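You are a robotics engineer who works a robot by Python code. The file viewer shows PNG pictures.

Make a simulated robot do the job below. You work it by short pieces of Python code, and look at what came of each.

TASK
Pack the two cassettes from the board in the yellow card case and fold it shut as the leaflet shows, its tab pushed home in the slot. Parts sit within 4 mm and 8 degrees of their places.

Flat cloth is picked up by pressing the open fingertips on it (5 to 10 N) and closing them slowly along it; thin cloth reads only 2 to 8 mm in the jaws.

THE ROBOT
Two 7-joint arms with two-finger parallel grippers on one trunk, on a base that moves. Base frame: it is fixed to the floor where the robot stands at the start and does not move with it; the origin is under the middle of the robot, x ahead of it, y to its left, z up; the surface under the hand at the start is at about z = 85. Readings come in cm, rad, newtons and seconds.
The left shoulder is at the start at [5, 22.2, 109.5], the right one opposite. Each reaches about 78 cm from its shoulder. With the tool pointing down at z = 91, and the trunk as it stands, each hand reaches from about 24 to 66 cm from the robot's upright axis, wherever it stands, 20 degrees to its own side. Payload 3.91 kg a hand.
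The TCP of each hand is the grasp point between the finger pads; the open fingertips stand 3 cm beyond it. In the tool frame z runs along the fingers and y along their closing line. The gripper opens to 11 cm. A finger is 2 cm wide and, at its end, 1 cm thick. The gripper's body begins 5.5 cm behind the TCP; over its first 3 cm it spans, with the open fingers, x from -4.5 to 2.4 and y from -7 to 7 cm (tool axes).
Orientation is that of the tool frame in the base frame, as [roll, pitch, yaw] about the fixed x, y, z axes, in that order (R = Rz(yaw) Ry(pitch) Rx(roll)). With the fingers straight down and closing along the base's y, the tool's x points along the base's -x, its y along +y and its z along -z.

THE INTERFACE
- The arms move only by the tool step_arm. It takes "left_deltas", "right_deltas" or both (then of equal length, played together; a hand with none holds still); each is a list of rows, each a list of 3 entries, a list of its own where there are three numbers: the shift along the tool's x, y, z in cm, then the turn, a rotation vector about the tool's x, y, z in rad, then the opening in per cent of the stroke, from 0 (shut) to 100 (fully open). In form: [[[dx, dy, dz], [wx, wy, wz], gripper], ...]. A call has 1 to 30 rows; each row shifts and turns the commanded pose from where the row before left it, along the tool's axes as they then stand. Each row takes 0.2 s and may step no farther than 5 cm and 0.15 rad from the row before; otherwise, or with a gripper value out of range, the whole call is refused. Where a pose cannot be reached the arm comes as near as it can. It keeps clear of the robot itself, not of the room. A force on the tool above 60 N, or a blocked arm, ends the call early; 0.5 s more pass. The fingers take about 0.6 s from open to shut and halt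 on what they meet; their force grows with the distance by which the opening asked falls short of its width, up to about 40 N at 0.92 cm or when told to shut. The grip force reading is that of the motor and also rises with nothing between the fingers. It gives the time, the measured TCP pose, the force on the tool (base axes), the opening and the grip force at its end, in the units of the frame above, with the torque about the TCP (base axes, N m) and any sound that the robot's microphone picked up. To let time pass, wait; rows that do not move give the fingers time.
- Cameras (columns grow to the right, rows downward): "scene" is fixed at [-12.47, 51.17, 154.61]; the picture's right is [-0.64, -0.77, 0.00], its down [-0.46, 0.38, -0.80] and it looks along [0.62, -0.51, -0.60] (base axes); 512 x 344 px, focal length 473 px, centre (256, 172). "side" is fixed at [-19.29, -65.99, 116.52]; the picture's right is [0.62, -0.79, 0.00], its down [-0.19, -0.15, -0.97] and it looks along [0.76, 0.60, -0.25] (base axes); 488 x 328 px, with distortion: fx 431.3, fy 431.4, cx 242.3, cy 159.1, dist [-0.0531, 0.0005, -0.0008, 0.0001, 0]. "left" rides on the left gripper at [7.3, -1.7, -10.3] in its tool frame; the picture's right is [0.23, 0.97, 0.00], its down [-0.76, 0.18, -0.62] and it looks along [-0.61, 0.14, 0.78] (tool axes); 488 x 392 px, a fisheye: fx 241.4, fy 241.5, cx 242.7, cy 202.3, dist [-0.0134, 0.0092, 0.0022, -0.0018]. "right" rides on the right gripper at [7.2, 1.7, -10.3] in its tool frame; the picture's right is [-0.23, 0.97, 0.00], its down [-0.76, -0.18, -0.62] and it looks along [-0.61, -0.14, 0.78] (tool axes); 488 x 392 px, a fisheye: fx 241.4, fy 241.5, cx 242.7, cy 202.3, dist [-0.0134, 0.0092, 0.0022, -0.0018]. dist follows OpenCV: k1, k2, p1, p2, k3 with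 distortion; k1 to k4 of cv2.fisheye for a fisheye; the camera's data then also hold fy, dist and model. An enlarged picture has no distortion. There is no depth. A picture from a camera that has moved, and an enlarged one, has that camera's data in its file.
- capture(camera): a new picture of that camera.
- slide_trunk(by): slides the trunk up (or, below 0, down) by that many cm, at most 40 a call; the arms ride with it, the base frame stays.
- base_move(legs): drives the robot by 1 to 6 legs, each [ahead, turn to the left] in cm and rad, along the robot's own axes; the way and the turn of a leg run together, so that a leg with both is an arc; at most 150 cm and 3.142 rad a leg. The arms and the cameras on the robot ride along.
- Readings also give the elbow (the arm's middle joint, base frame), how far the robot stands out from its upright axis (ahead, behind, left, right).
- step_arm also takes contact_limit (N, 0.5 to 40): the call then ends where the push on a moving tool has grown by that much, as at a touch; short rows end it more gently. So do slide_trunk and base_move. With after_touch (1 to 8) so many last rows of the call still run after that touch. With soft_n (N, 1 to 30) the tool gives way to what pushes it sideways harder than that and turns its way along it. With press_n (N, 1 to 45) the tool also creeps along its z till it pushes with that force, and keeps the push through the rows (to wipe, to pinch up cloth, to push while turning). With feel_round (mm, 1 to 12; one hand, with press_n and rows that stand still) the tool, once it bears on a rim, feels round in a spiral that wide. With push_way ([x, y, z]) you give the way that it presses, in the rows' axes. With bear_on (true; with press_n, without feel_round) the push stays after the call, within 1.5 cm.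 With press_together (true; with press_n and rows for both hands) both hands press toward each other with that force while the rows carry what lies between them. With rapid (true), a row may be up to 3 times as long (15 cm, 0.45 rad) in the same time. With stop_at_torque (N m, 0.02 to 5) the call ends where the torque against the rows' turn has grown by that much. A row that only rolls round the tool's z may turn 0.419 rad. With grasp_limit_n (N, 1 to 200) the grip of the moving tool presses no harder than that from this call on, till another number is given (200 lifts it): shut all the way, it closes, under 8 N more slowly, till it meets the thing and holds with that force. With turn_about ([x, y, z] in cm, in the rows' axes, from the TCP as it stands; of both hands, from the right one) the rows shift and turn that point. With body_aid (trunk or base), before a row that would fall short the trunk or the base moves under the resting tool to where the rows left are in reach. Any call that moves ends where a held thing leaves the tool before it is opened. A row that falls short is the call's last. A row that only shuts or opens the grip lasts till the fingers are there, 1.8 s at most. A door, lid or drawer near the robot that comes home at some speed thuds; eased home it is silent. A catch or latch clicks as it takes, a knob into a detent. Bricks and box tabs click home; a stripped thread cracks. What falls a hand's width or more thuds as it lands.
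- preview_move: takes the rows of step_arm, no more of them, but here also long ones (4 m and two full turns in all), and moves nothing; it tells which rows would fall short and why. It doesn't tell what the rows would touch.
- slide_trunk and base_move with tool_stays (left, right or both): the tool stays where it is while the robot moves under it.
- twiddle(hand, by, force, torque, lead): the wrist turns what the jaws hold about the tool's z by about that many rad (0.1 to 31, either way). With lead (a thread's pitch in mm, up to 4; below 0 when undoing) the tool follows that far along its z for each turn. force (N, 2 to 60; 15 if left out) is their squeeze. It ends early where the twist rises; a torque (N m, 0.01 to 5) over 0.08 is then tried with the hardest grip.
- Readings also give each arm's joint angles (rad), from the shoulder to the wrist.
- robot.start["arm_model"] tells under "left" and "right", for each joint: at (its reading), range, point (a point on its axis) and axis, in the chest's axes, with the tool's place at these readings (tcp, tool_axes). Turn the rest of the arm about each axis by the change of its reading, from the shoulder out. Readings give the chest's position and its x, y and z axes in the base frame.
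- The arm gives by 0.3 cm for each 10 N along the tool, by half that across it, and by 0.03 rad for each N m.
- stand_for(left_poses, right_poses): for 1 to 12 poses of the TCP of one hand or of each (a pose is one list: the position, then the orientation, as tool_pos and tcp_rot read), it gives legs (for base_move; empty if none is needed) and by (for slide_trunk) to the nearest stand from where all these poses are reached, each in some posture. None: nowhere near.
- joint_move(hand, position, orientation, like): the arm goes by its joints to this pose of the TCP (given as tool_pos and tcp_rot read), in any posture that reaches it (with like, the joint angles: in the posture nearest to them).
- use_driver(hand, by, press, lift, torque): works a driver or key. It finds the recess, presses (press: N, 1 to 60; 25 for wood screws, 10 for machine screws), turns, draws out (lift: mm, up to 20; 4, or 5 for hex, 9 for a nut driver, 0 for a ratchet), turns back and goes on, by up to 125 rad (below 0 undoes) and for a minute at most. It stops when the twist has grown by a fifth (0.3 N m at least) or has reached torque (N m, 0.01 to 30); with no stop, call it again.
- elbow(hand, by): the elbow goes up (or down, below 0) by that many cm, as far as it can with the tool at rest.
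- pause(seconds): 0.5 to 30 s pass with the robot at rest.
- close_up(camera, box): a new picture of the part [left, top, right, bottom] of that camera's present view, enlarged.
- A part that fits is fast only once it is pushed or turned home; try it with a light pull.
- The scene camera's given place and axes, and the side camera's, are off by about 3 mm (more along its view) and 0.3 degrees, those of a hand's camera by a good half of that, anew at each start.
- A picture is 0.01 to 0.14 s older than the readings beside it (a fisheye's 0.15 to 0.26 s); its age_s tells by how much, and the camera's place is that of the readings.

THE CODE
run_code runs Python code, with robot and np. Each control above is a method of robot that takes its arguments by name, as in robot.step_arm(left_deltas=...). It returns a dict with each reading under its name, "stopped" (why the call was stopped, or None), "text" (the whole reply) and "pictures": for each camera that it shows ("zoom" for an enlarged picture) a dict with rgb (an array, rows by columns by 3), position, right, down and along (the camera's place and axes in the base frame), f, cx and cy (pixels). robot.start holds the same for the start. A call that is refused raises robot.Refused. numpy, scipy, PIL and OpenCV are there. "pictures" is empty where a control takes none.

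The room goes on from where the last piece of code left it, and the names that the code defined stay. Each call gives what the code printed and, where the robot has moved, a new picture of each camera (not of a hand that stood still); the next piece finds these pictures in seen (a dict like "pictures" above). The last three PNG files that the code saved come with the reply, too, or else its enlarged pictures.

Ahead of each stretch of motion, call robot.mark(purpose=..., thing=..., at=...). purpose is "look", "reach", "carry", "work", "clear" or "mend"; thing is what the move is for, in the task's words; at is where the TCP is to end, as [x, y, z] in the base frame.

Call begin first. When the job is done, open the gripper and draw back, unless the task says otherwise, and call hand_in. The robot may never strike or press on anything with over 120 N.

Request:
begin()

```text
The code runs in /workdir/runs/start0.
time: 0.0
left_tool_pos: [33.78, 41.9, 110.7]
left_tcp_rot: [-3.141, 0.0, 3.141]
left_force: [0.9, -0.6, 0.2]
left_moment: [-0.02, 0.0, 0.01]
left_finger_gap: 11.0
left_finger_force: 0.1
left_joint angles: [0.077, 2.124, 0.162, 1.763, 2.162, -1.679, 0.25]
left_elbow: [5.95, 47.5, 125.47]
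right_tool_pos: [35.76, -18.77, 115.92]
right_tcp_rot: [-3.14, 0.001, -3.141]
right_force: [0.9, -0.3, 0.5]
right_moment: [0.02, 0.02, -0.04]
right_finger_gap: 10.99
right_finger_force: 0.0
right_joint angles: [2.122, 0.775, -1.389, 1.78, -1.021, 2.011, -1.974]
right_elbow: [24.09, -41.63, 121.98]
trunk travel left (down, up): [-33.7, 14.5]
robot x, y, heading: [-0.5, 0.1, -0.002]
stands out: [40.2, 29.3, 54.2, 48.2]
chest position: [-0.01, 0.08, 109.62]
chest axes: [[1.0, 0.0, 0.0], [0.0, 1.0, 0.0], [0.0, 0.0, 1.0]]
at 0 s; pictures: scene, right, left, side
```

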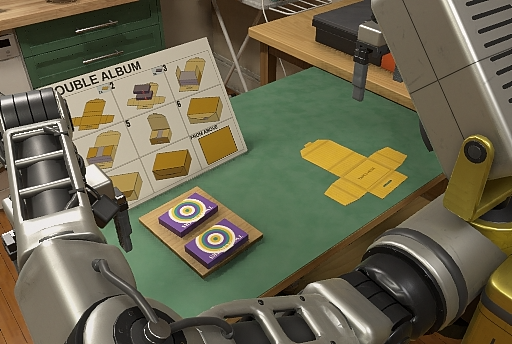

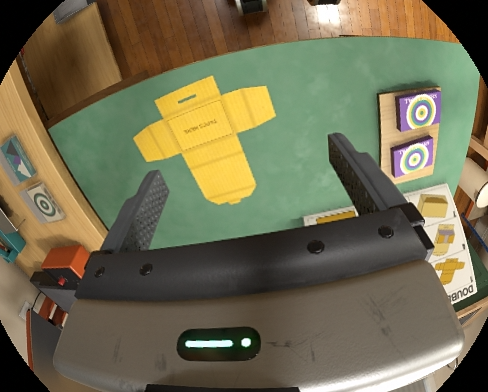

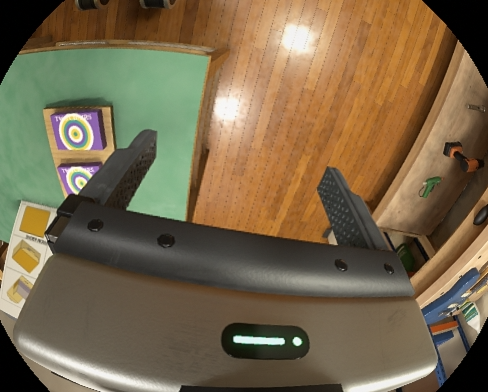

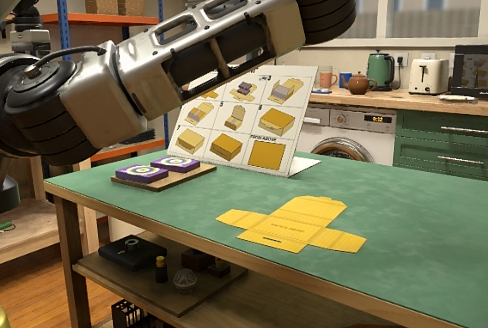

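```python
from PIL import Image
def sv(p,name,s=1):
    im=Image.fromarray(np.asarray(p['rgb'] if isinstance(p,dict) else p).astype(np.uint8))
    if s!=1: im=im.resize((int(im.width*s),int(im.height*s)),Image.LANCZOS)
    im.save(name)
r=robot.close_up(camera='scene',box=[50,30,255,215]); print(r['text']); p=r['pictures']['zoom']; print({k:v for k,v in p.items() if k!='rgb'}, p['rgb'].shape)
sv(p,'a.png',2)
r=robot.close_up(camera='side',box=[160,60,325,185]); sv(r['pictures']['zoom'],'b.png',2)
r=robot.close_up(camera='scene',box=[290,125,420,215]); sv(r['pictures']['zoom'],'c.png',2)
print(robot.start.keys())
print(robot.start['arm_model'])
```

```text
1.86 times; it has an f, cx and cy of its own
{'position': array([-12.47,  51.17, 154.61]), 'right': array([-0.6371, -0.7708,  0.    ]), 'down': array([-0.4606,  0.3808, -0.8018]), 'along': array([ 0.618 , -0.5108, -0.5976]), 'f': 878.7, 'cx': 448.5, 'cy': 264.0, 'age_s': 0.033} (344, 512, 3)
dict_keys(['stopped', 'text', 'time', 'left_tool_pos', 'left_tcp_rot', 'left_force', 'left_moment', 'left_finger_gap', 'left_finger_force', 'left_joint angles', 'left_elbow', 'right_tool_pos', 'right_tcp_rot', 'right_force', 'right_moment', 'right_finger_gap', 'right_finger_force', 'right_joint angles', 'right_elbow', 'trunk travel left (down, up)', 'robot x, y, heading', 'stands out', 'chest position', 'chest axes', 'pictures', 'arm_model'])
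{'left': {'at': [0.07627, 2.12337, 0.16179, 1.76226, 2.16211, -1.67848, 0.24976], 'range': [[-1.15192, 2.96706], [-0.40143, 2.56563], [-2.56563, 2.56563], [0.03491, 2.51327], [-2.86234, 2.86234], [-2.00713, 2.00713], [-3.00197, 3.00197]], 'point': [[5.0, 15.78, 0.0], [5.0, 22.22, 0.0], [4.64, 29.82, 4.67], [5.76, 47.39, 16.0], [14.93, 46.77, 18.11], [33.8, 41.97, 20.23], [33.8, 41.97, 14.73]], 'axis': [[0.0, -1.0, 0.0], [0.9971, 0.0, 0.0761], [0.04, -0.8511, -0.5234], [0.2246, 0.5181, -0.8253], [-0.9634, 0.245, -0.1084], [-0.2465, -0.9691, 0.0001], [-0.0008, 0.0003, 1.0]], 'slides': [False, False, False, False, False, False, False], 'tcp': [33.81, 41.96, 1.23], 'tool_axes': [[-1.0, -0.0007, -0.0008], [-0.0007, 1.0, -0.0003], [0.0008, -0.0003, -1.0]]}, 'right': {'at': [2.12197, 0.7751, -1.38981, 1.77936, -1.02137, 2.00992, -1.97432], 'range': [[-1.15192, 2.96706], [-0.40143, 2.56563], [-2.56563, 2.56563], [0.03491, 2.51327], [-2.86234, 2.86234], [-2.00713, 2.00713], [-3.00197, 3.00197]], 'point': [[5.0, -15.78, 0.0], [5.0, -22.22, 0.0], [10.43, -28.47, 3.34], [24.09, -41.65, 12.16], [28.76, -35.05, 17.03], [35.72, -18.75, 25.35], [35.72, -18.75, 19.85]], 'axis': [[0.0, -1.0, 0.0], [0.5238, 0.0, -0.8519], [0.6085, -0.6998, 0.3741], [-0.6225, -0.1286, 0.772], [0.3555, 0.8323, 0.4253], [-0.9197, 0.3927, 0.0001], [-0.0001, 0.0001, -1.0]], 'slides': [False, False, False, False, False, False, False], 'tcp': [35.72, -18.75, 6.35], 'tool_axes': [[-1.0, 0.0, 0.0001], [0.0, 1.0, 0.0001], [-0.0001, 0.0001, -1.0]]}}
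at 0 s; pictures: a.png, b.png, c.png
```

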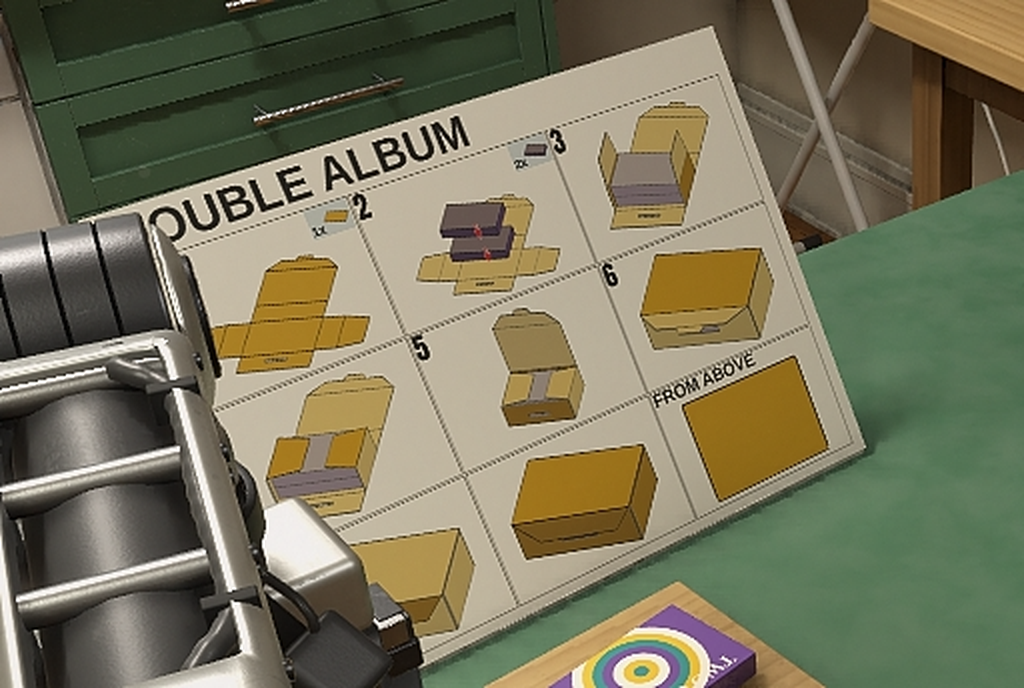

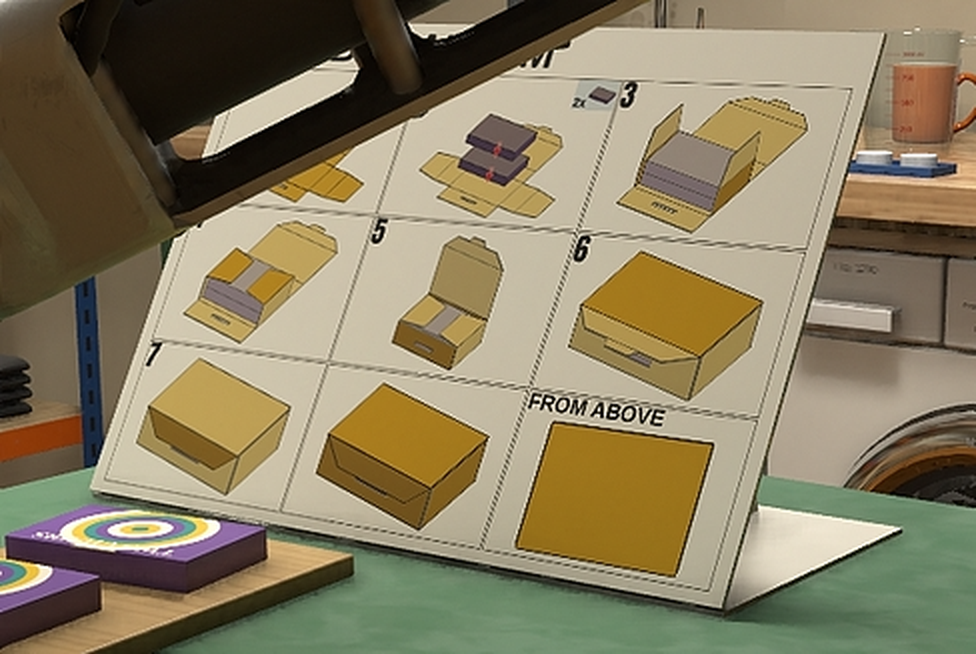

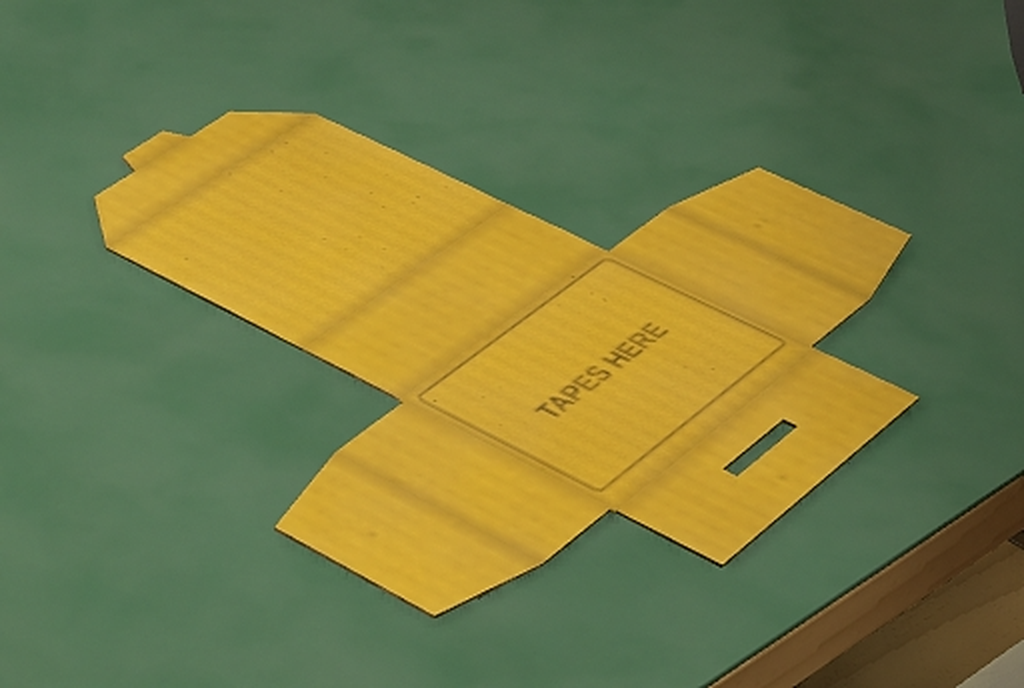

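```python
def zoom(cam,box,name=None,s=2):
    r=robot.close_up(camera=cam,box=box); p=r['pictures']['zoom']
    if name: sv(p,name,s)
    return p
ps=[zoom('side',b)['rgb'] for b in ([222,68,270,103],[260,70,308,105],[215,97,263,132],[252,98,300,133],[178,116,226,151],[205,120,253,155])]
im=np.vstack([np.hstack(ps[0:2]),np.hstack(ps[2:4]),np.hstack(ps[4:6])]); sv(im,'a.png',1.3)
ps=[zoom('scene',b)['rgb'] for b in ([60,90,125,135],[115,72,180,117],[160,50,225,97],[70,127,135,172],[130,105,195,150],[172,88,237,133])]
im=np.vstack([np.hstack(ps[0:2]),np.hstack(ps[2:4]),np.hstack(ps[4:6])]); sv(im,'b.png',1.3)
```

```text
at 0 s; pictures: a.png, b.png
```

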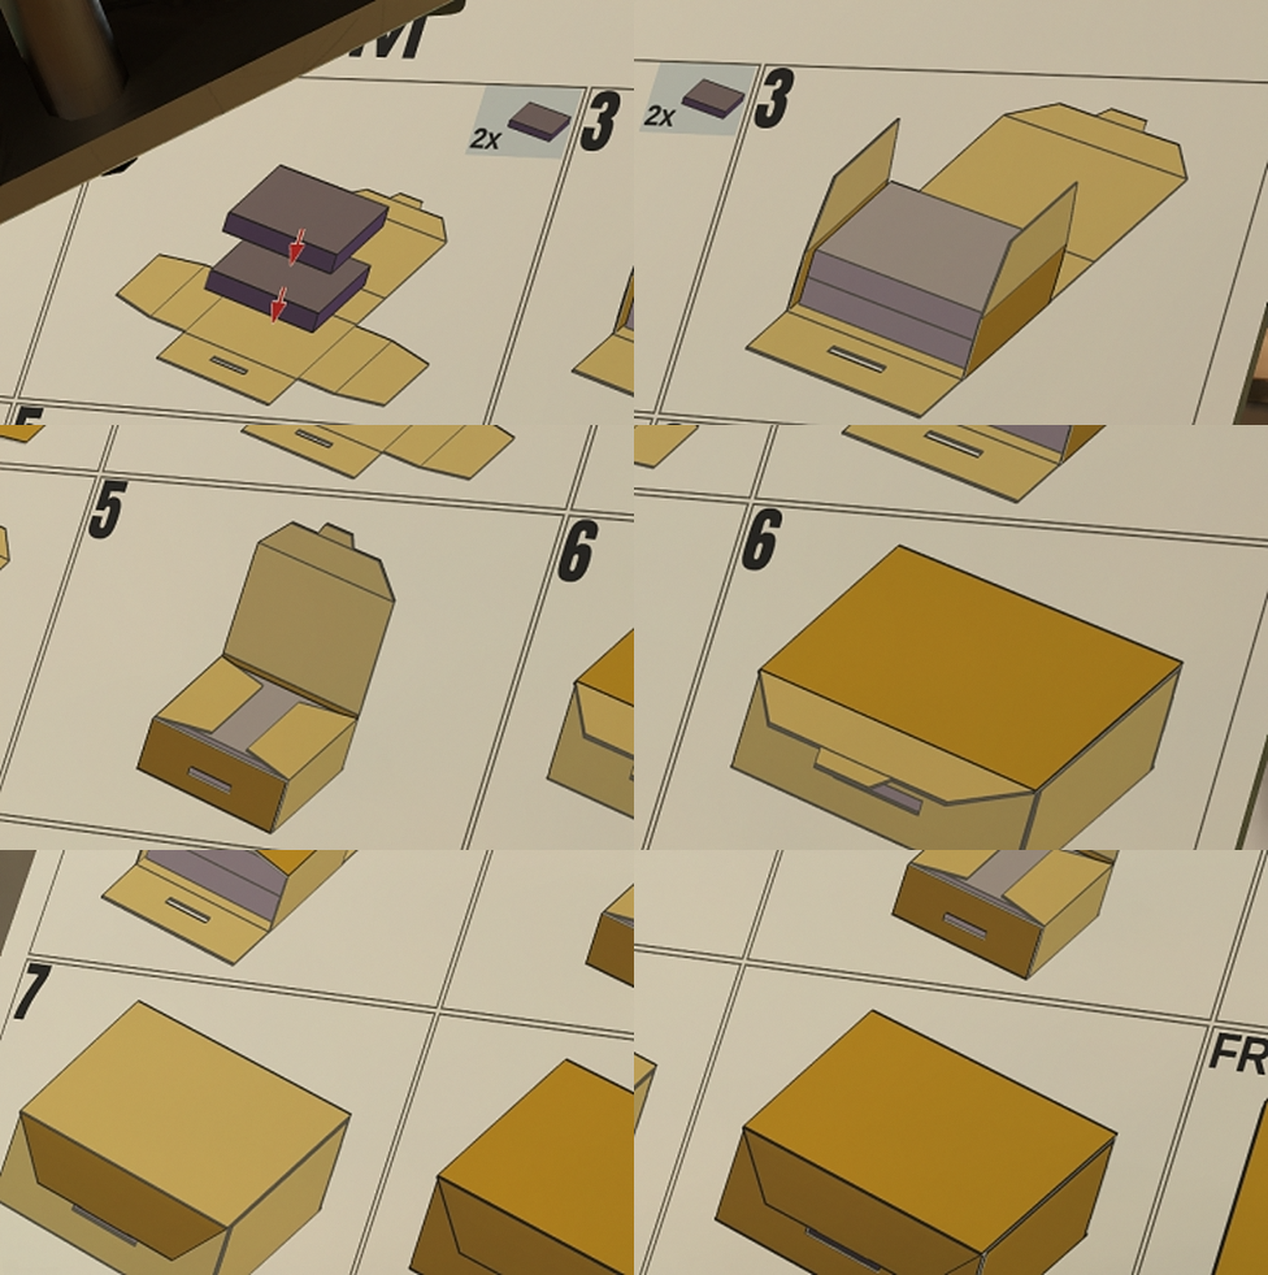

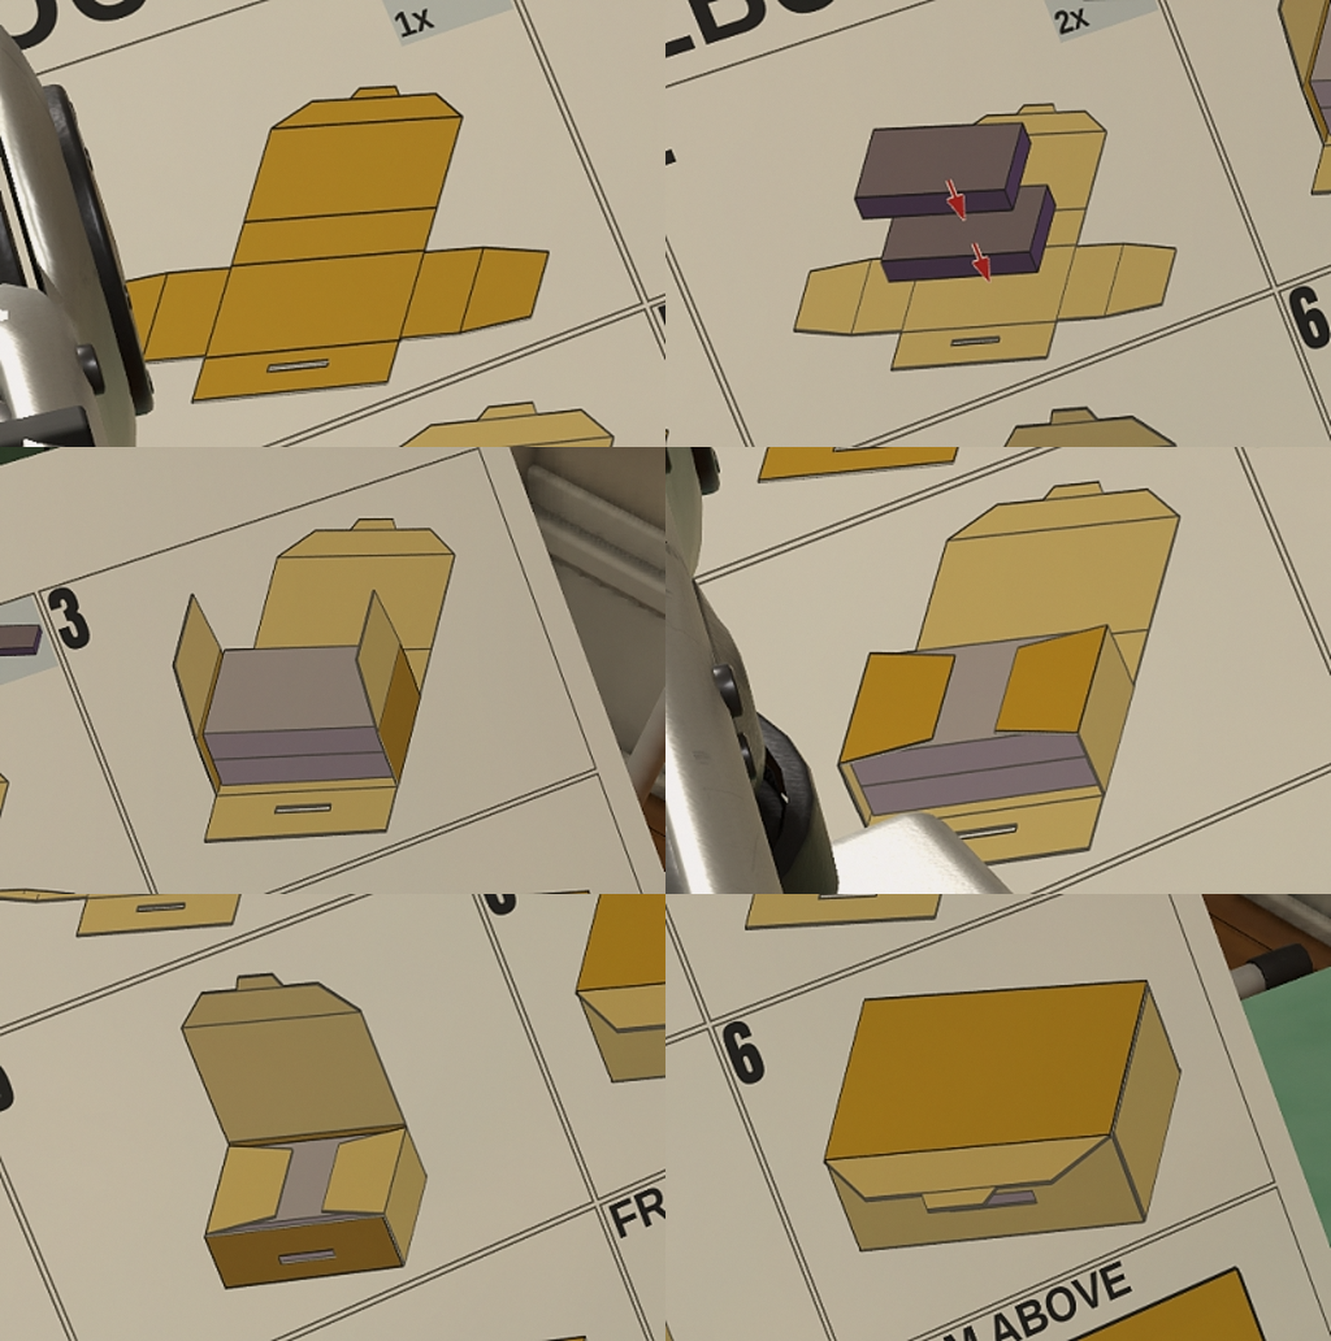

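```python
Z={}
Z['sc']=zoom('scene',[292,130,416,212],'a.png',2)
Z['si']=zoom('side',[210,180,372,270],'b.png',2)
Z['r']=zoom('right',[125,65,285,215],'c.png',2)
for k,p in Z.items(): print(k,{kk:v for kk,v in p.items() if kk!='rgb'}, p['rgb'].shape)
```

```text
sc {'position': array([-12.47,  51.17, 154.61]), 'right': array([-0.6371, -0.7708,  0.    ]), 'down': array([-0.4606,  0.3808, -0.8018]), 'along': array([ 0.618 , -0.5108, -0.5976]), 'f': 1951.2, 'cx': -148.6, 'cy': 176.1, 'age_s': 0.033} (344, 512, 3)
si {'position': array([-19.29, -65.99, 116.52]), 'right': array([ 0.6177, -0.7864,  0.    ]), 'down': array([-0.1933, -0.1518, -0.9693]), 'along': array([ 0.7623,  0.5987, -0.2458]), 'f': 1289.4, 'cx': 96.8, 'cy': -34.9, 'age_s': 0.047} (327, 488, 3)
r {'position': array([ 28.44, -16.98, 126.2 ]), 'right': array([0.2264, 0.974 , 0.002 ]), 'down': array([ 0.7617, -0.1783,  0.6229]), 'along': array([ 0.6071, -0.1395, -0.7822]), 'f': 602.8, 'cx': 367.0, 'cy': 440.6, 'age_s': 0.185} (488, 488, 3)
at 0 s; pictures: a.png, b.png, c.png
```

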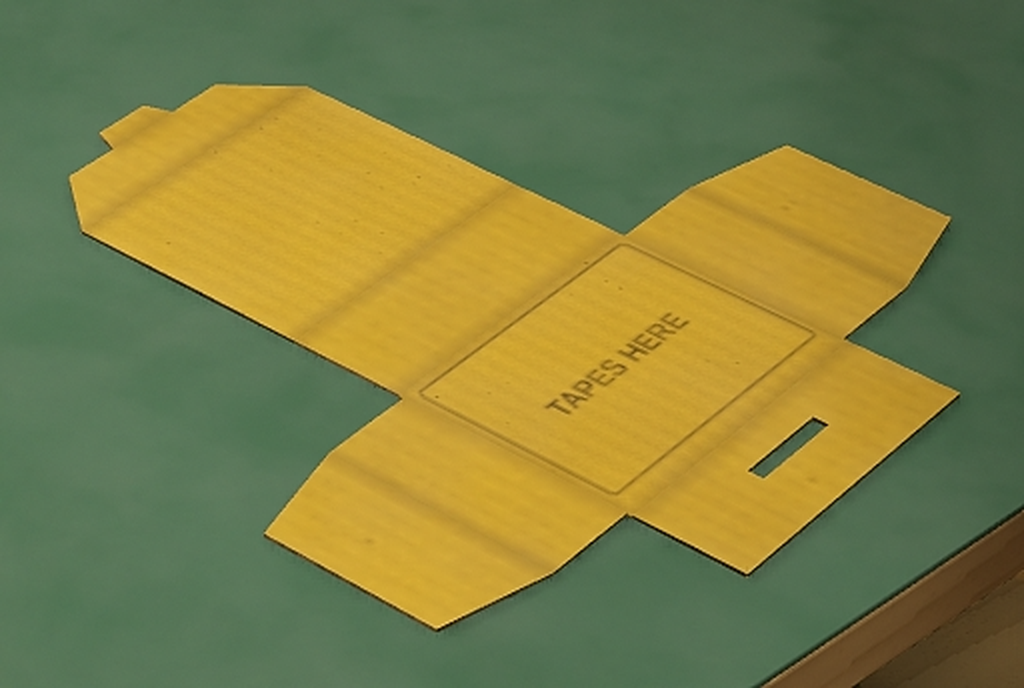

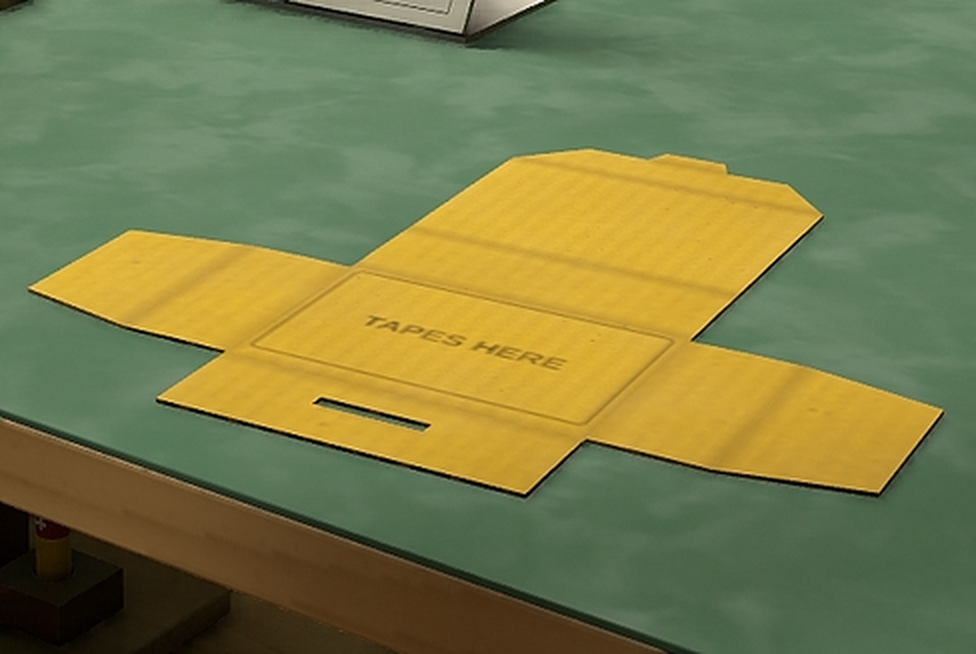

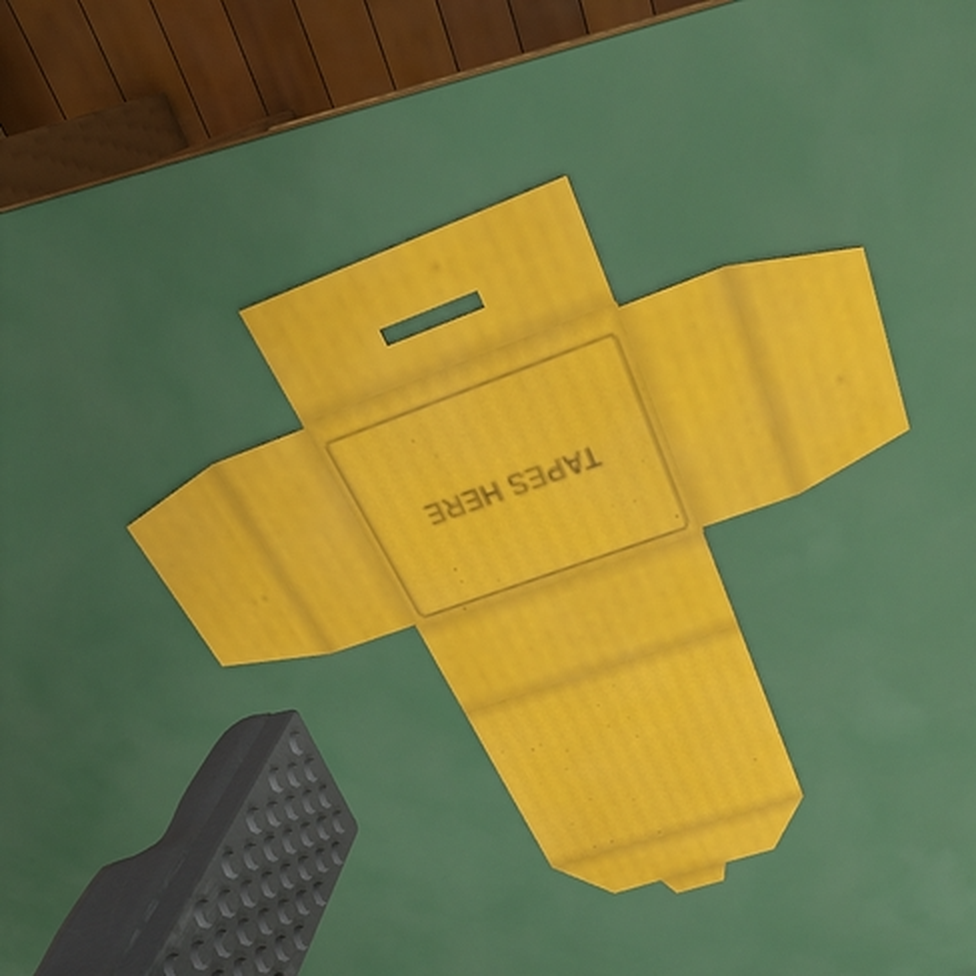

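```python
np.set_printoptions(precision=2,suppress=True,linewidth=160)
def ray(p,u,v,s=2):
    u=(u+0.5)/s-0.5; v=(v+0.5)/s-0.5
    d=np.array(p['along'])+np.array(p['right'])*(u-p['cx'])/p['f']+np.array(p['down'])*(v-p['cy'])/p['f']
    return np.array(p['position'],float),d/np.linalg.norm(d)
def onz(p,u,v,z,s=2):
    o,d=ray(p,u,v,s); return o+d*(z-o[2])/d[2]
def tri(rs):
    A=np.zeros((3,3));b=np.zeros(3)
    for o,d in rs:
        M=np.eye(3)-np.outer(d,d);A+=M;b+=M@o
    x=np.linalg.solve(A,b)
    return x,[float(round(np.linalg.norm(np.cross(x-o,d)),2)) for o,d in rs]
def proj(p,X,s=2):
    X=np.atleast_2d(X)-np.array(p['position']); z=X@np.array(p['along'])
    u=p['cx']+p['f']*(X@np.array(p['right']))/z; v=p['cy']+p['f']*(X@np.array(p['down']))/z
    return np.c_[(u+0.5)*s-0.5,(v+0.5)*s-0.5]
pts={ # sc, si, r
'frontL':((748,572),(157,399),(567,176)),
'frontR':((960,394),(526,493),(240,312)),
'baseFL':((629,513),(224,350),(619,306)),
'baseFR':((846,337),(585,438),(304,429)),
'baseBL':((403,397),(353,266),(704,527)),
'baseBR':((624,235),(692,340),(415,625)),
'LflapF':((438,628),(28,289),(863,248)),
'LflapB':((264,534),(131,230),(909,428)),
'RflapF':((951,217),(878,492),(127,526)),
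'RflapB':((787,145),(943,409),(223,666)),
'LwallF':((549,575),(128,325),(727,266)),
'LwallB':((330,452),(236,243),(800,493)),
'RwallF':((907,288),(716,469),(213,464)),
'RwallB':((692,186),(815,366),(332,653)),
'lidL':((83,231),(513,157),(803,796)),
'lidR':((306,86),(823,214),(553,868)),
'lipL':((69,178),(588,149),(774,848)),
'lipR':((217,84),(788,184),(615,893)),
'tabL':((100,132),(667,154),(723,880)),
'tabR':((143,106),(724,164),(678,892)),
'tabL0':((112,149),(648,159),(725,862)),
'tabR0':((174,111),(727,174),(662,880)),
'slot1':((749,470),(321,397),(484,307)),
'slot2':((764,478),(313,403),(478,291)),
'slot3':((828,424),(425,431),(380,329)),
'slot4':((813,417),(432,424),(388,346)),
'mFL':((615,494),(252,346),(614,334)),
'mFR':((816,333),(583,425),(327,442)),
'mBL':((419,393),(361,270),(688,526)),
'mBR':((623,244),(677,340),(422,617)),
}
P={}
for k,(a,b,c) in pts.items():
    x,e=tri([ray(Z['sc'],*a),ray(Z['si'],*b),ray(Z['r'],*c)]); P[k]=x
    print(k,x,e,onz(Z['r'],*c,85.15),onz(Z['sc'],*a,85.15))
Z['csc']=zoom('scene',[135,180,270,280],'a.png',2)
Z['csi']=zoom('side',[105,140,222,200],'b.png',2)
Z['cl']=zoom('left',[35,95,135,205],'c.png',2)
```

```text
frontL [ 32.97 -23.31  85.69] [0.26, 0.24, 0.31] [ 33.08 -23.08  85.15] [ 33.09 -24.03  85.15]
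frontR [ 34.21 -34.55  85.66] [0.32, 0.36, 0.43] [ 34.32 -34.31  85.15] [ 34.28 -35.36  85.15]
baseFL [ 36.71 -22.81  85.74] [0.25, 0.27, 0.3] [ 36.87 -22.59  85.15] [ 36.88 -23.52  85.15]
baseFR [ 37.98 -34.17  85.73] [0.3, 0.33, 0.43] [ 38.14 -33.95  85.15] [ 38.17 -35.08  85.15]
baseBL [ 44.35 -22.01  85.74] [0.2, 0.39, 0.35] [ 44.48 -21.73  85.15] [ 44.61 -22.64  85.15]
baseBR [ 45.59 -33.35  85.73] [0.21, 0.43, 0.44] [ 45.7  -33.11  85.15] [ 45.87 -34.13  85.15]
LflapF [ 36.81 -15.07  85.72] [0.22, 0.2, 0.21] [ 36.98 -14.83  85.15] [ 36.96 -15.62  85.15]
LflapB [ 42.55 -14.43  85.74] [0.18, 0.28, 0.19] [ 42.71 -14.21  85.15] [ 42.79 -14.9   85.15]
RflapF [ 39.75 -41.78  85.7 ] [0.28, 0.41, 0.52] [ 39.83 -41.5   85.15] [ 39.99 -42.77  85.15]
RflapB [ 45.51 -41.14  85.73] [0.26, 0.44, 0.51] [ 45.64 -40.88  85.15] [ 45.81 -42.1   85.15]
LwallF [ 36.47 -19.25  85.62] [0.24, 0.34, 0.26] [ 36.52 -19.01  85.15] [ 36.52 -19.68  85.15]
LwallB [ 43.65 -18.24  85.97] [0.12, 0.04, 0.11] [ 44.05 -18.2   85.15] [ 44.17 -19.06  85.15]
RwallF [ 38.44 -37.79  85.63] [0.3, 0.43, 0.48] [ 38.52 -37.49  85.15] [ 38.54 -38.57  85.15]
RwallB [ 45.99 -36.99  85.71] [0.28, 0.52, 0.59] [ 46.07 -36.61  85.15] [ 46.25 -37.9   85.15]
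lidL [ 56.27 -20.73  85.81] [0.15, 0.38, 0.29] [ 56.55 -20.53  85.15] [ 56.72 -21.33  85.15]
lidR [ 57.56 -31.96  85.81] [0.15, 0.46, 0.43] [ 57.78 -31.75  85.15] [ 58.05 -32.76  85.15]
lipL [ 58.63 -22.43  85.81] [0.13, 0.4, 0.31] [ 58.9  -22.25  85.15] [ 59.12 -23.04  85.15]
lipR [ 59.45 -29.77  85.85] [0.16, 0.47, 0.44] [ 59.72 -29.55  85.15] [ 59.99 -30.6   85.15]
tabL [ 59.84 -24.95  85.83] [0.11, 0.41, 0.35] [ 60.09 -24.77  85.15] [ 60.39 -25.64  85.15]
tabR [ 60.05 -27.05  85.83] [0.12, 0.45, 0.4] [ 60.3  -26.84  85.15] [ 60.6  -27.79  85.15]
tabL0 [ 58.96 -24.64  85.78] [0.12, 0.44, 0.36] [ 59.15 -24.45  85.15] [ 59.44 -25.25  85.15]
tabR0 [ 59.22 -27.58  85.83] [0.15, 0.44, 0.42] [ 59.49 -27.35  85.15] [ 59.75 -28.36  85.15]
slot1 [ 35.8  -26.95  85.72] [0.26, 0.28, 0.33] [ 35.93 -26.75  85.15] [ 35.96 -27.7   85.15]
slot2 [ 35.32 -26.99  85.71] [0.28, 0.3, 0.35] [ 35.45 -26.77  85.15] [ 35.45 -27.73  85.15]
slot3 [ 35.71 -30.44  85.68] [0.26, 0.35, 0.39] [ 35.79 -30.2   85.15] [ 35.86 -31.19  85.15]
slot4 [ 36.21 -30.37  85.69] [0.27, 0.33, 0.37] [ 36.33 -30.16  85.15] [ 36.34 -31.13  85.15]
mFL [ 37.51 -23.21  85.7 ] [0.23, 0.29, 0.31] [ 37.63 -22.99  85.15] [ 37.69 -23.88  85.15]
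mFR [ 38.64 -33.66  85.71] [0.26, 0.39, 0.47] [ 38.71 -33.39  85.15] [ 38.86 -34.55  85.15]
mBL [ 44.15 -22.49  85.78] [0.2, 0.36, 0.31] [ 44.32 -22.27  85.15] [ 44.44 -23.15  85.15]
mBR [ 45.34 -32.98  85.71] [0.23, 0.43, 0.43] [ 45.46 -32.73  85.15] [ 45.57 -33.72  85.15]
at 0 s; pictures: a.png, b.png, c.png
```

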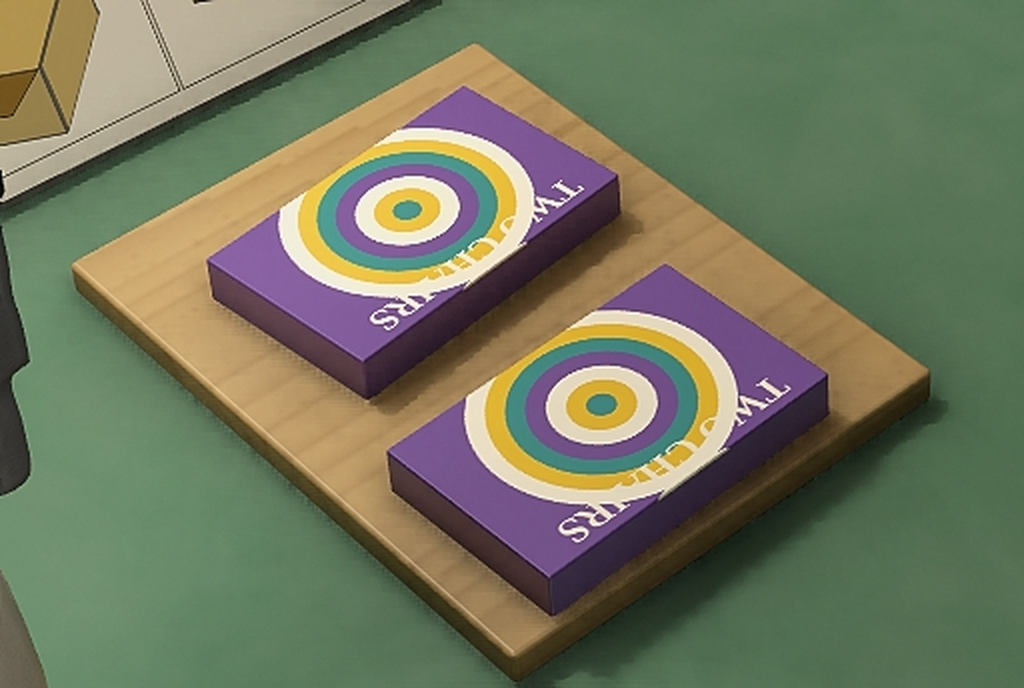

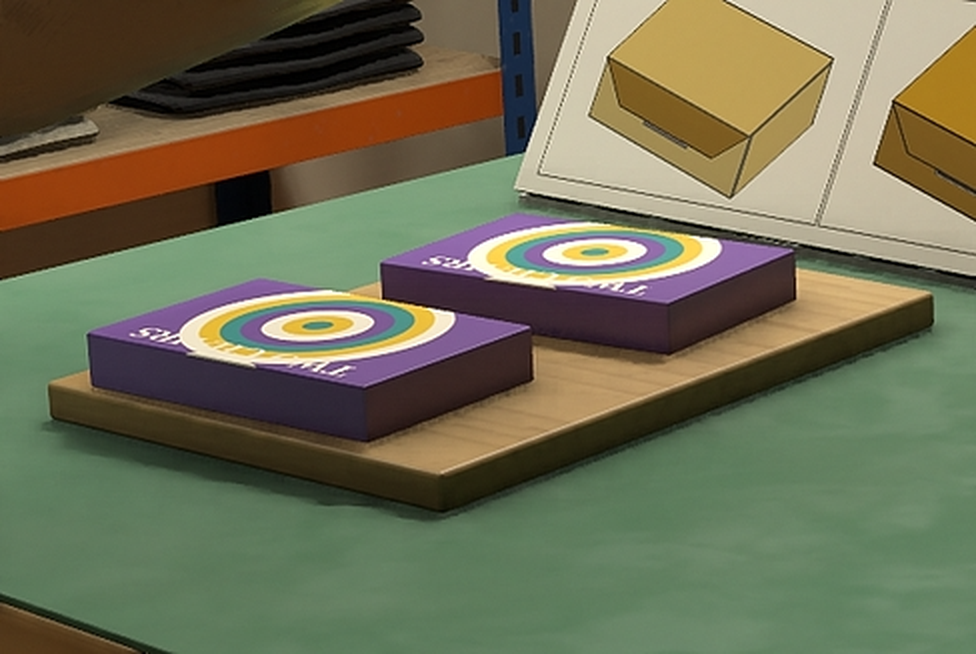

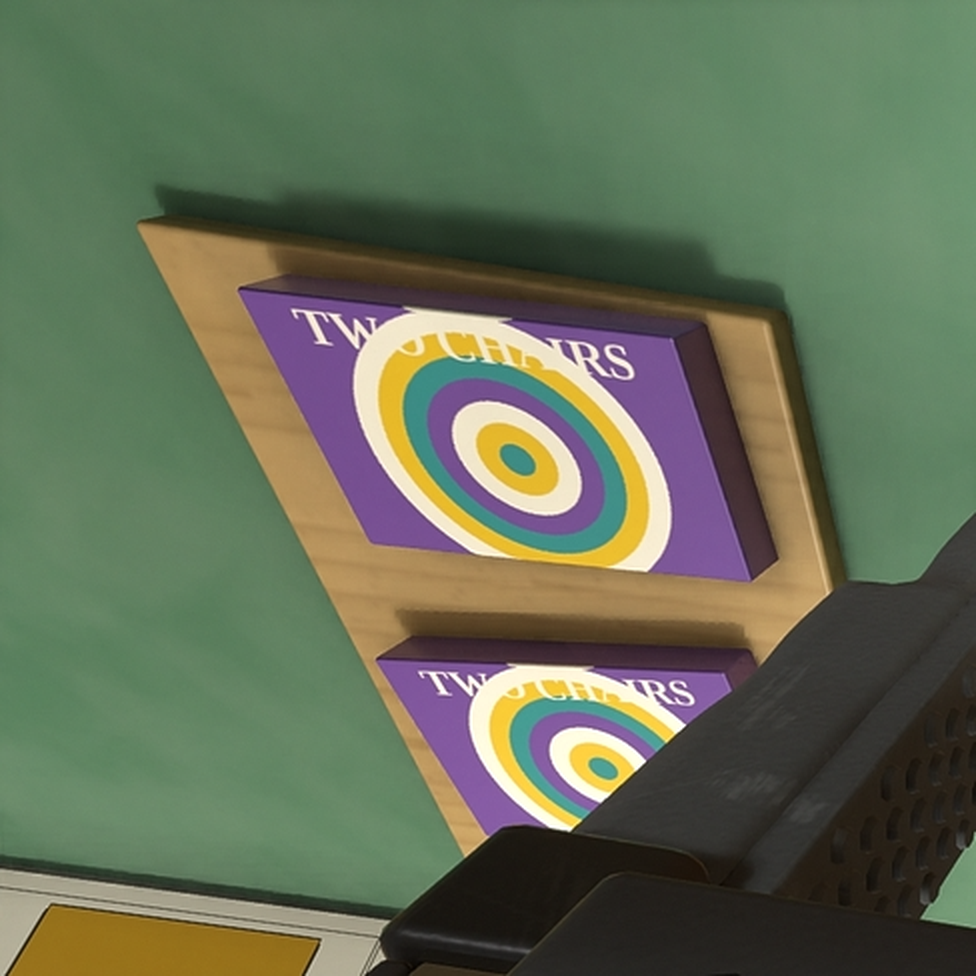

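```python
Z['cr']=zoom('right',[365,75,455,190],'a.png',2)
Z['fr']=zoom('scene',[335,10,405,110],'b.png',2)
Z['fl']=zoom('scene',[0,150,150,270],'c.png',2)
```

```text
at 0 s; pictures: a.png, b.png, c.png
```

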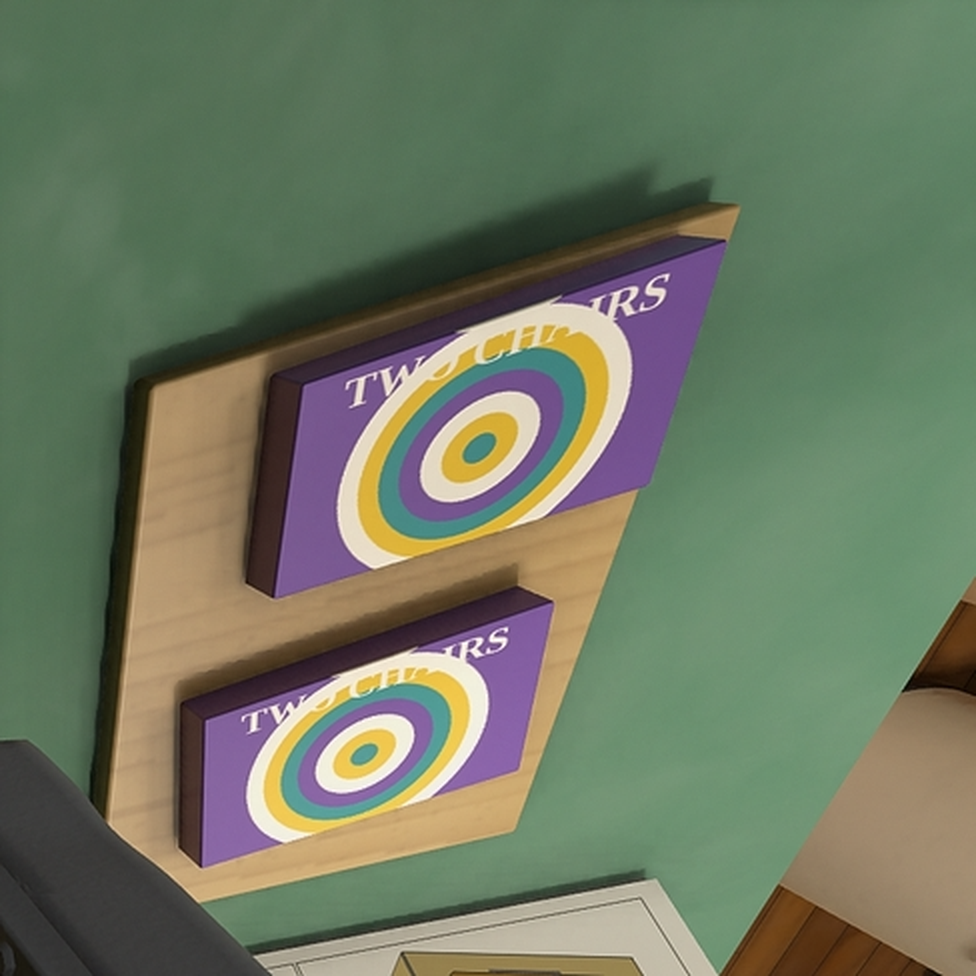

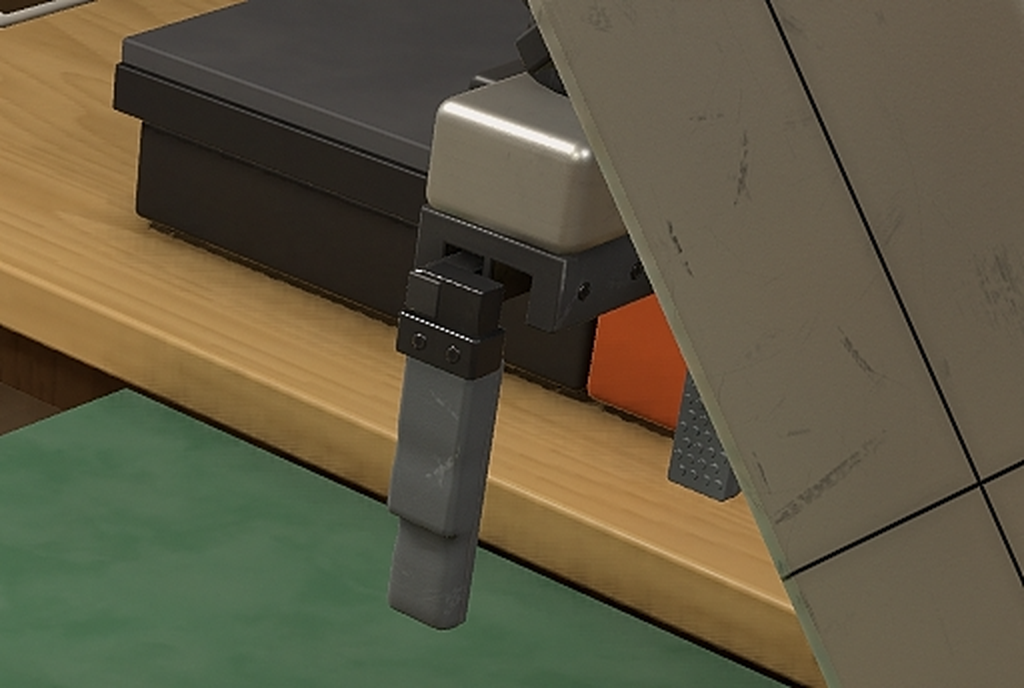

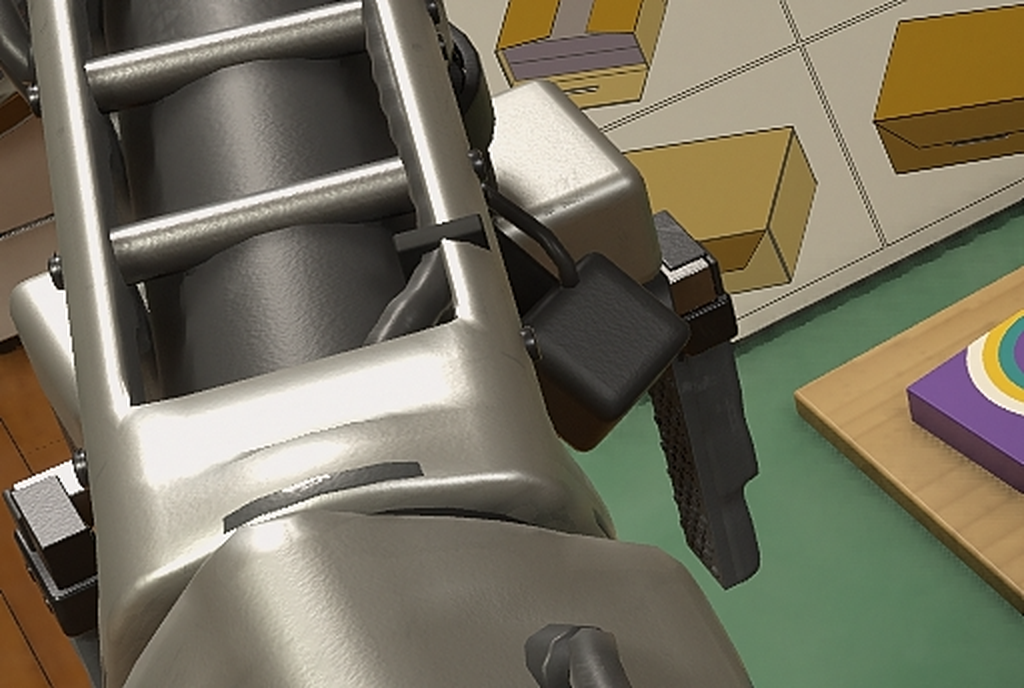

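```python
cp={ # csc, csi, cl, cr
'A_FL':((551,576),(87,334),(673,337),(726,240)),
'A_FR':((828,372),(364,388),(239,288),(302,384)),
'A_BL':((388,451),(264,279),(751,581),(650,486)),
'A_BR':((666,264),(531,326),(371,543),(274,598)),
'B_FL':((366,362),(381,263),(726,673),(553,602)),
'B_FR':((618,176),(668,304),(377,658),(204,719)),
'B_BL':((207,259),(521,214),None,(521,769)),
'B_BR':((464,86),(795,250),None,(202,867)),
'A_FLb':((555,616),(92,387),(705,322),(679,236)),
'A_FRb':((829,413),(366,441),(288,274),(272,375)),
'A_c':((601,404),(315,325),(518,459),(479,448)),
'B_c':((407,209),(595,252),(603,768),(364,754)),
'bdFR':((930,370),(441,475),(137,223),(150,384)),
}
for k,vs in cp.items():
    x,e=tri([ray(Z[c],*v) for c,v in zip(('csc','csi','cl','cr'),vs) if v]); P[k]=x; print(k,x,e)
from scipy.spatial.transform import Rotation as Rot
from scipy.optimize import least_squares
obs=[]
for k,vs in pts.items():
    if k in('LwallB',): continue
    for c,cam,v in zip(('sc','si','r'),('scene','side','right'),vs): obs.append((k,cam,Z[c],v))
for k,vs in cp.items():
    for c,cam,v in zip(('csc','csi','cl','cr'),('scene','side','left','right'),vs):
        if v: obs.append((k,cam,Z[c],v))
cams=['scene','side','left','right']
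def corr(p,c):
    B=np.array([p['right'],p['down'],p['along']]).T
    B2=B@Rot.from_rotvec(c[3:]).as_matrix()
    q=dict(p); q['position']=np.array(p['position'])+B@c[:3]; q['right'],q['down'],q['along']=B2.T
    return q
def BA(obs,known={},planes=[]):
    keys=sorted({o[0] for o in obs}-set(known))
    x0=np.r_[np.zeros(24),np.concatenate([tri([ray(o[2],*o[3]) for o in obs if o[0]==k])[0] for k in keys])]
    def f(x):
        C={c:x[6*i:6*i+6] for i,c in enumerate(cams)}; X={k:x[24+3*i:27+3*i] for i,k in enumerate(keys)}; X.update(known)
        cache={};r=[]
        for k,cam,p,v in obs:
            if id(p) not in cache: cache[id(p)]=corr(p,C[cam])
            r+=list((proj(cache[id(p)],X[k])[0]-v)/1.5)
        for c in cams:
            s=1 if c in('scene','side') else 0.55
            r+=list(C[c][:3]/(np.array([.2,.2,.35])*s))+list(C[c][3:]/(0.0035*s))
        for ks,z,sg in planes:
            zz=np.array([X[k][2] for k in ks if k in X]); r+=list((zz-(zz.mean() if z is None else z))/sg)
        return np.array(r)
    s=least_squares(f,x0,loss='soft_l1'); x=s.x
    print('rms',np.sqrt(np.mean(s.fun**2)))
    return {c:x[6*i:6*i+6] for i,c in enumerate(cams)},{k:x[24+3*i:27+3*i] for i,k in enumerate(keys)}
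C,X=BA(obs,planes=[(list(pts),None,0.03)])
for c in C: print(c,C[c][:3],np.degrees(C[c][3:]))
for k in X: print(k,X[k])
```

```text
A_FL [39.93 19.62 88.15] [0.12, 0.27, 0.34, 0.1]
A_FR [41.2   8.93 88.16] [0.14, 0.3, 0.39, 0.06]
A_BL [46.8  20.42 88.18] [0.13, 0.36, 0.35, 0.07]
A_BR [48.    9.74 88.21] [0.11, 0.39, 0.37, 0.05]
B_FL [50.26 19.01 88.16] [0.16, 0.36, 0.37, 0.07]
B_FR [52.22  8.44 88.16] [0.08, 0.41, 0.4, 0.05]
B_BL [57.02 20.16 88.36] [0.18, 0.31, 0.14]
B_BR [58.89  9.58 88.42] [0.17, 0.3, 0.15]
A_FLb [39.94 19.63 86.6 ] [0.15, 0.25, 0.32, 0.11]
A_FRb [41.18  8.97 86.63] [0.14, 0.31, 0.37, 0.08]
A_c [44.31 14.76 88.26] [0.09, 0.29, 0.34, 0.11]
B_c [54.96 14.43 88.28] [0.06, 0.38, 0.37, 0.05]
bdFR [40.75  5.43 86.46] [0.13, 0.34, 0.37, 0.06]
rms 0.6081440362859252
scene [0.06 0.17 0.22] [-0.1  -0.14  0.12]
side [-0.08  0.44  0.22] [-0.18 -0.08  0.49]
left [ 0.01  0.09 -0.01] [-0.02 -0.   -0.03]
right [-0.04  0.02 -0.25] [ 0.05 -0.19 -0.13]
A_BL [46.78 20.53 87.88]
A_BR [48.02  9.84 87.87]
A_FL [39.9  19.72 87.86]
A_FLb [39.9  19.73 86.31]
A_FR [41.19  9.03 87.83]
A_FRb [41.16  9.05 86.31]
A_c [44.32 14.85 87.93]
B_BL [57.05 20.43 87.87]
B_BR [59.02  9.8  87.85]
B_FL [50.29 19.13 87.83]
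B_FR [52.26  8.54 87.81]
B_c [55.01 14.53 87.93]
LflapB [ 42.58 -14.34  85.1 ]
LflapF [ 36.78 -15.    85.11]
LwallF [ 36.4  -19.18  85.08]
RflapB [ 45.52 -41.21  85.11]
RflapF [ 39.71 -41.85  85.11]
RwallB [ 46.   -37.08  85.1 ]
RwallF [ 38.39 -37.85  85.08]
baseBL [ 44.38 -21.98  85.1 ]
baseBR [ 45.62 -33.39  85.1 ]
baseFL [ 36.68 -22.8   85.11]
baseFR [ 37.94 -34.22  85.11]
bdFR [40.75  5.53 86.12]
frontL [ 32.89 -23.3   85.11]
frontR [ 34.13 -34.6   85.1 ]
lidL [ 56.43 -20.7   85.1 ]
lidR [ 57.71 -31.99  85.1 ]
lipL [ 58.81 -22.4   85.1 ]
lipR [ 59.64 -29.8   85.11]
mBL [ 44.2  -22.48  85.11]
mBR [ 45.36 -33.02  85.09]
mFL [ 37.47 -23.2   85.1 ]
mFR [ 38.61 -33.72  85.1 ]
slot1 [ 35.75 -26.96  85.11]
slot2 [ 35.27 -27.01  85.11]
slot3 [ 35.65 -30.47  85.1 ]
slot4 [ 36.15 -30.4   85.1 ]
tabL [ 60.03 -24.94  85.1 ]
tabL0 [ 59.13 -24.62  85.09]
tabR [ 60.24 -27.06  85.11]
tabR0 [ 59.4  -27.6   85.11]
at 0 s; pictures: none, as the robot has not moved
```

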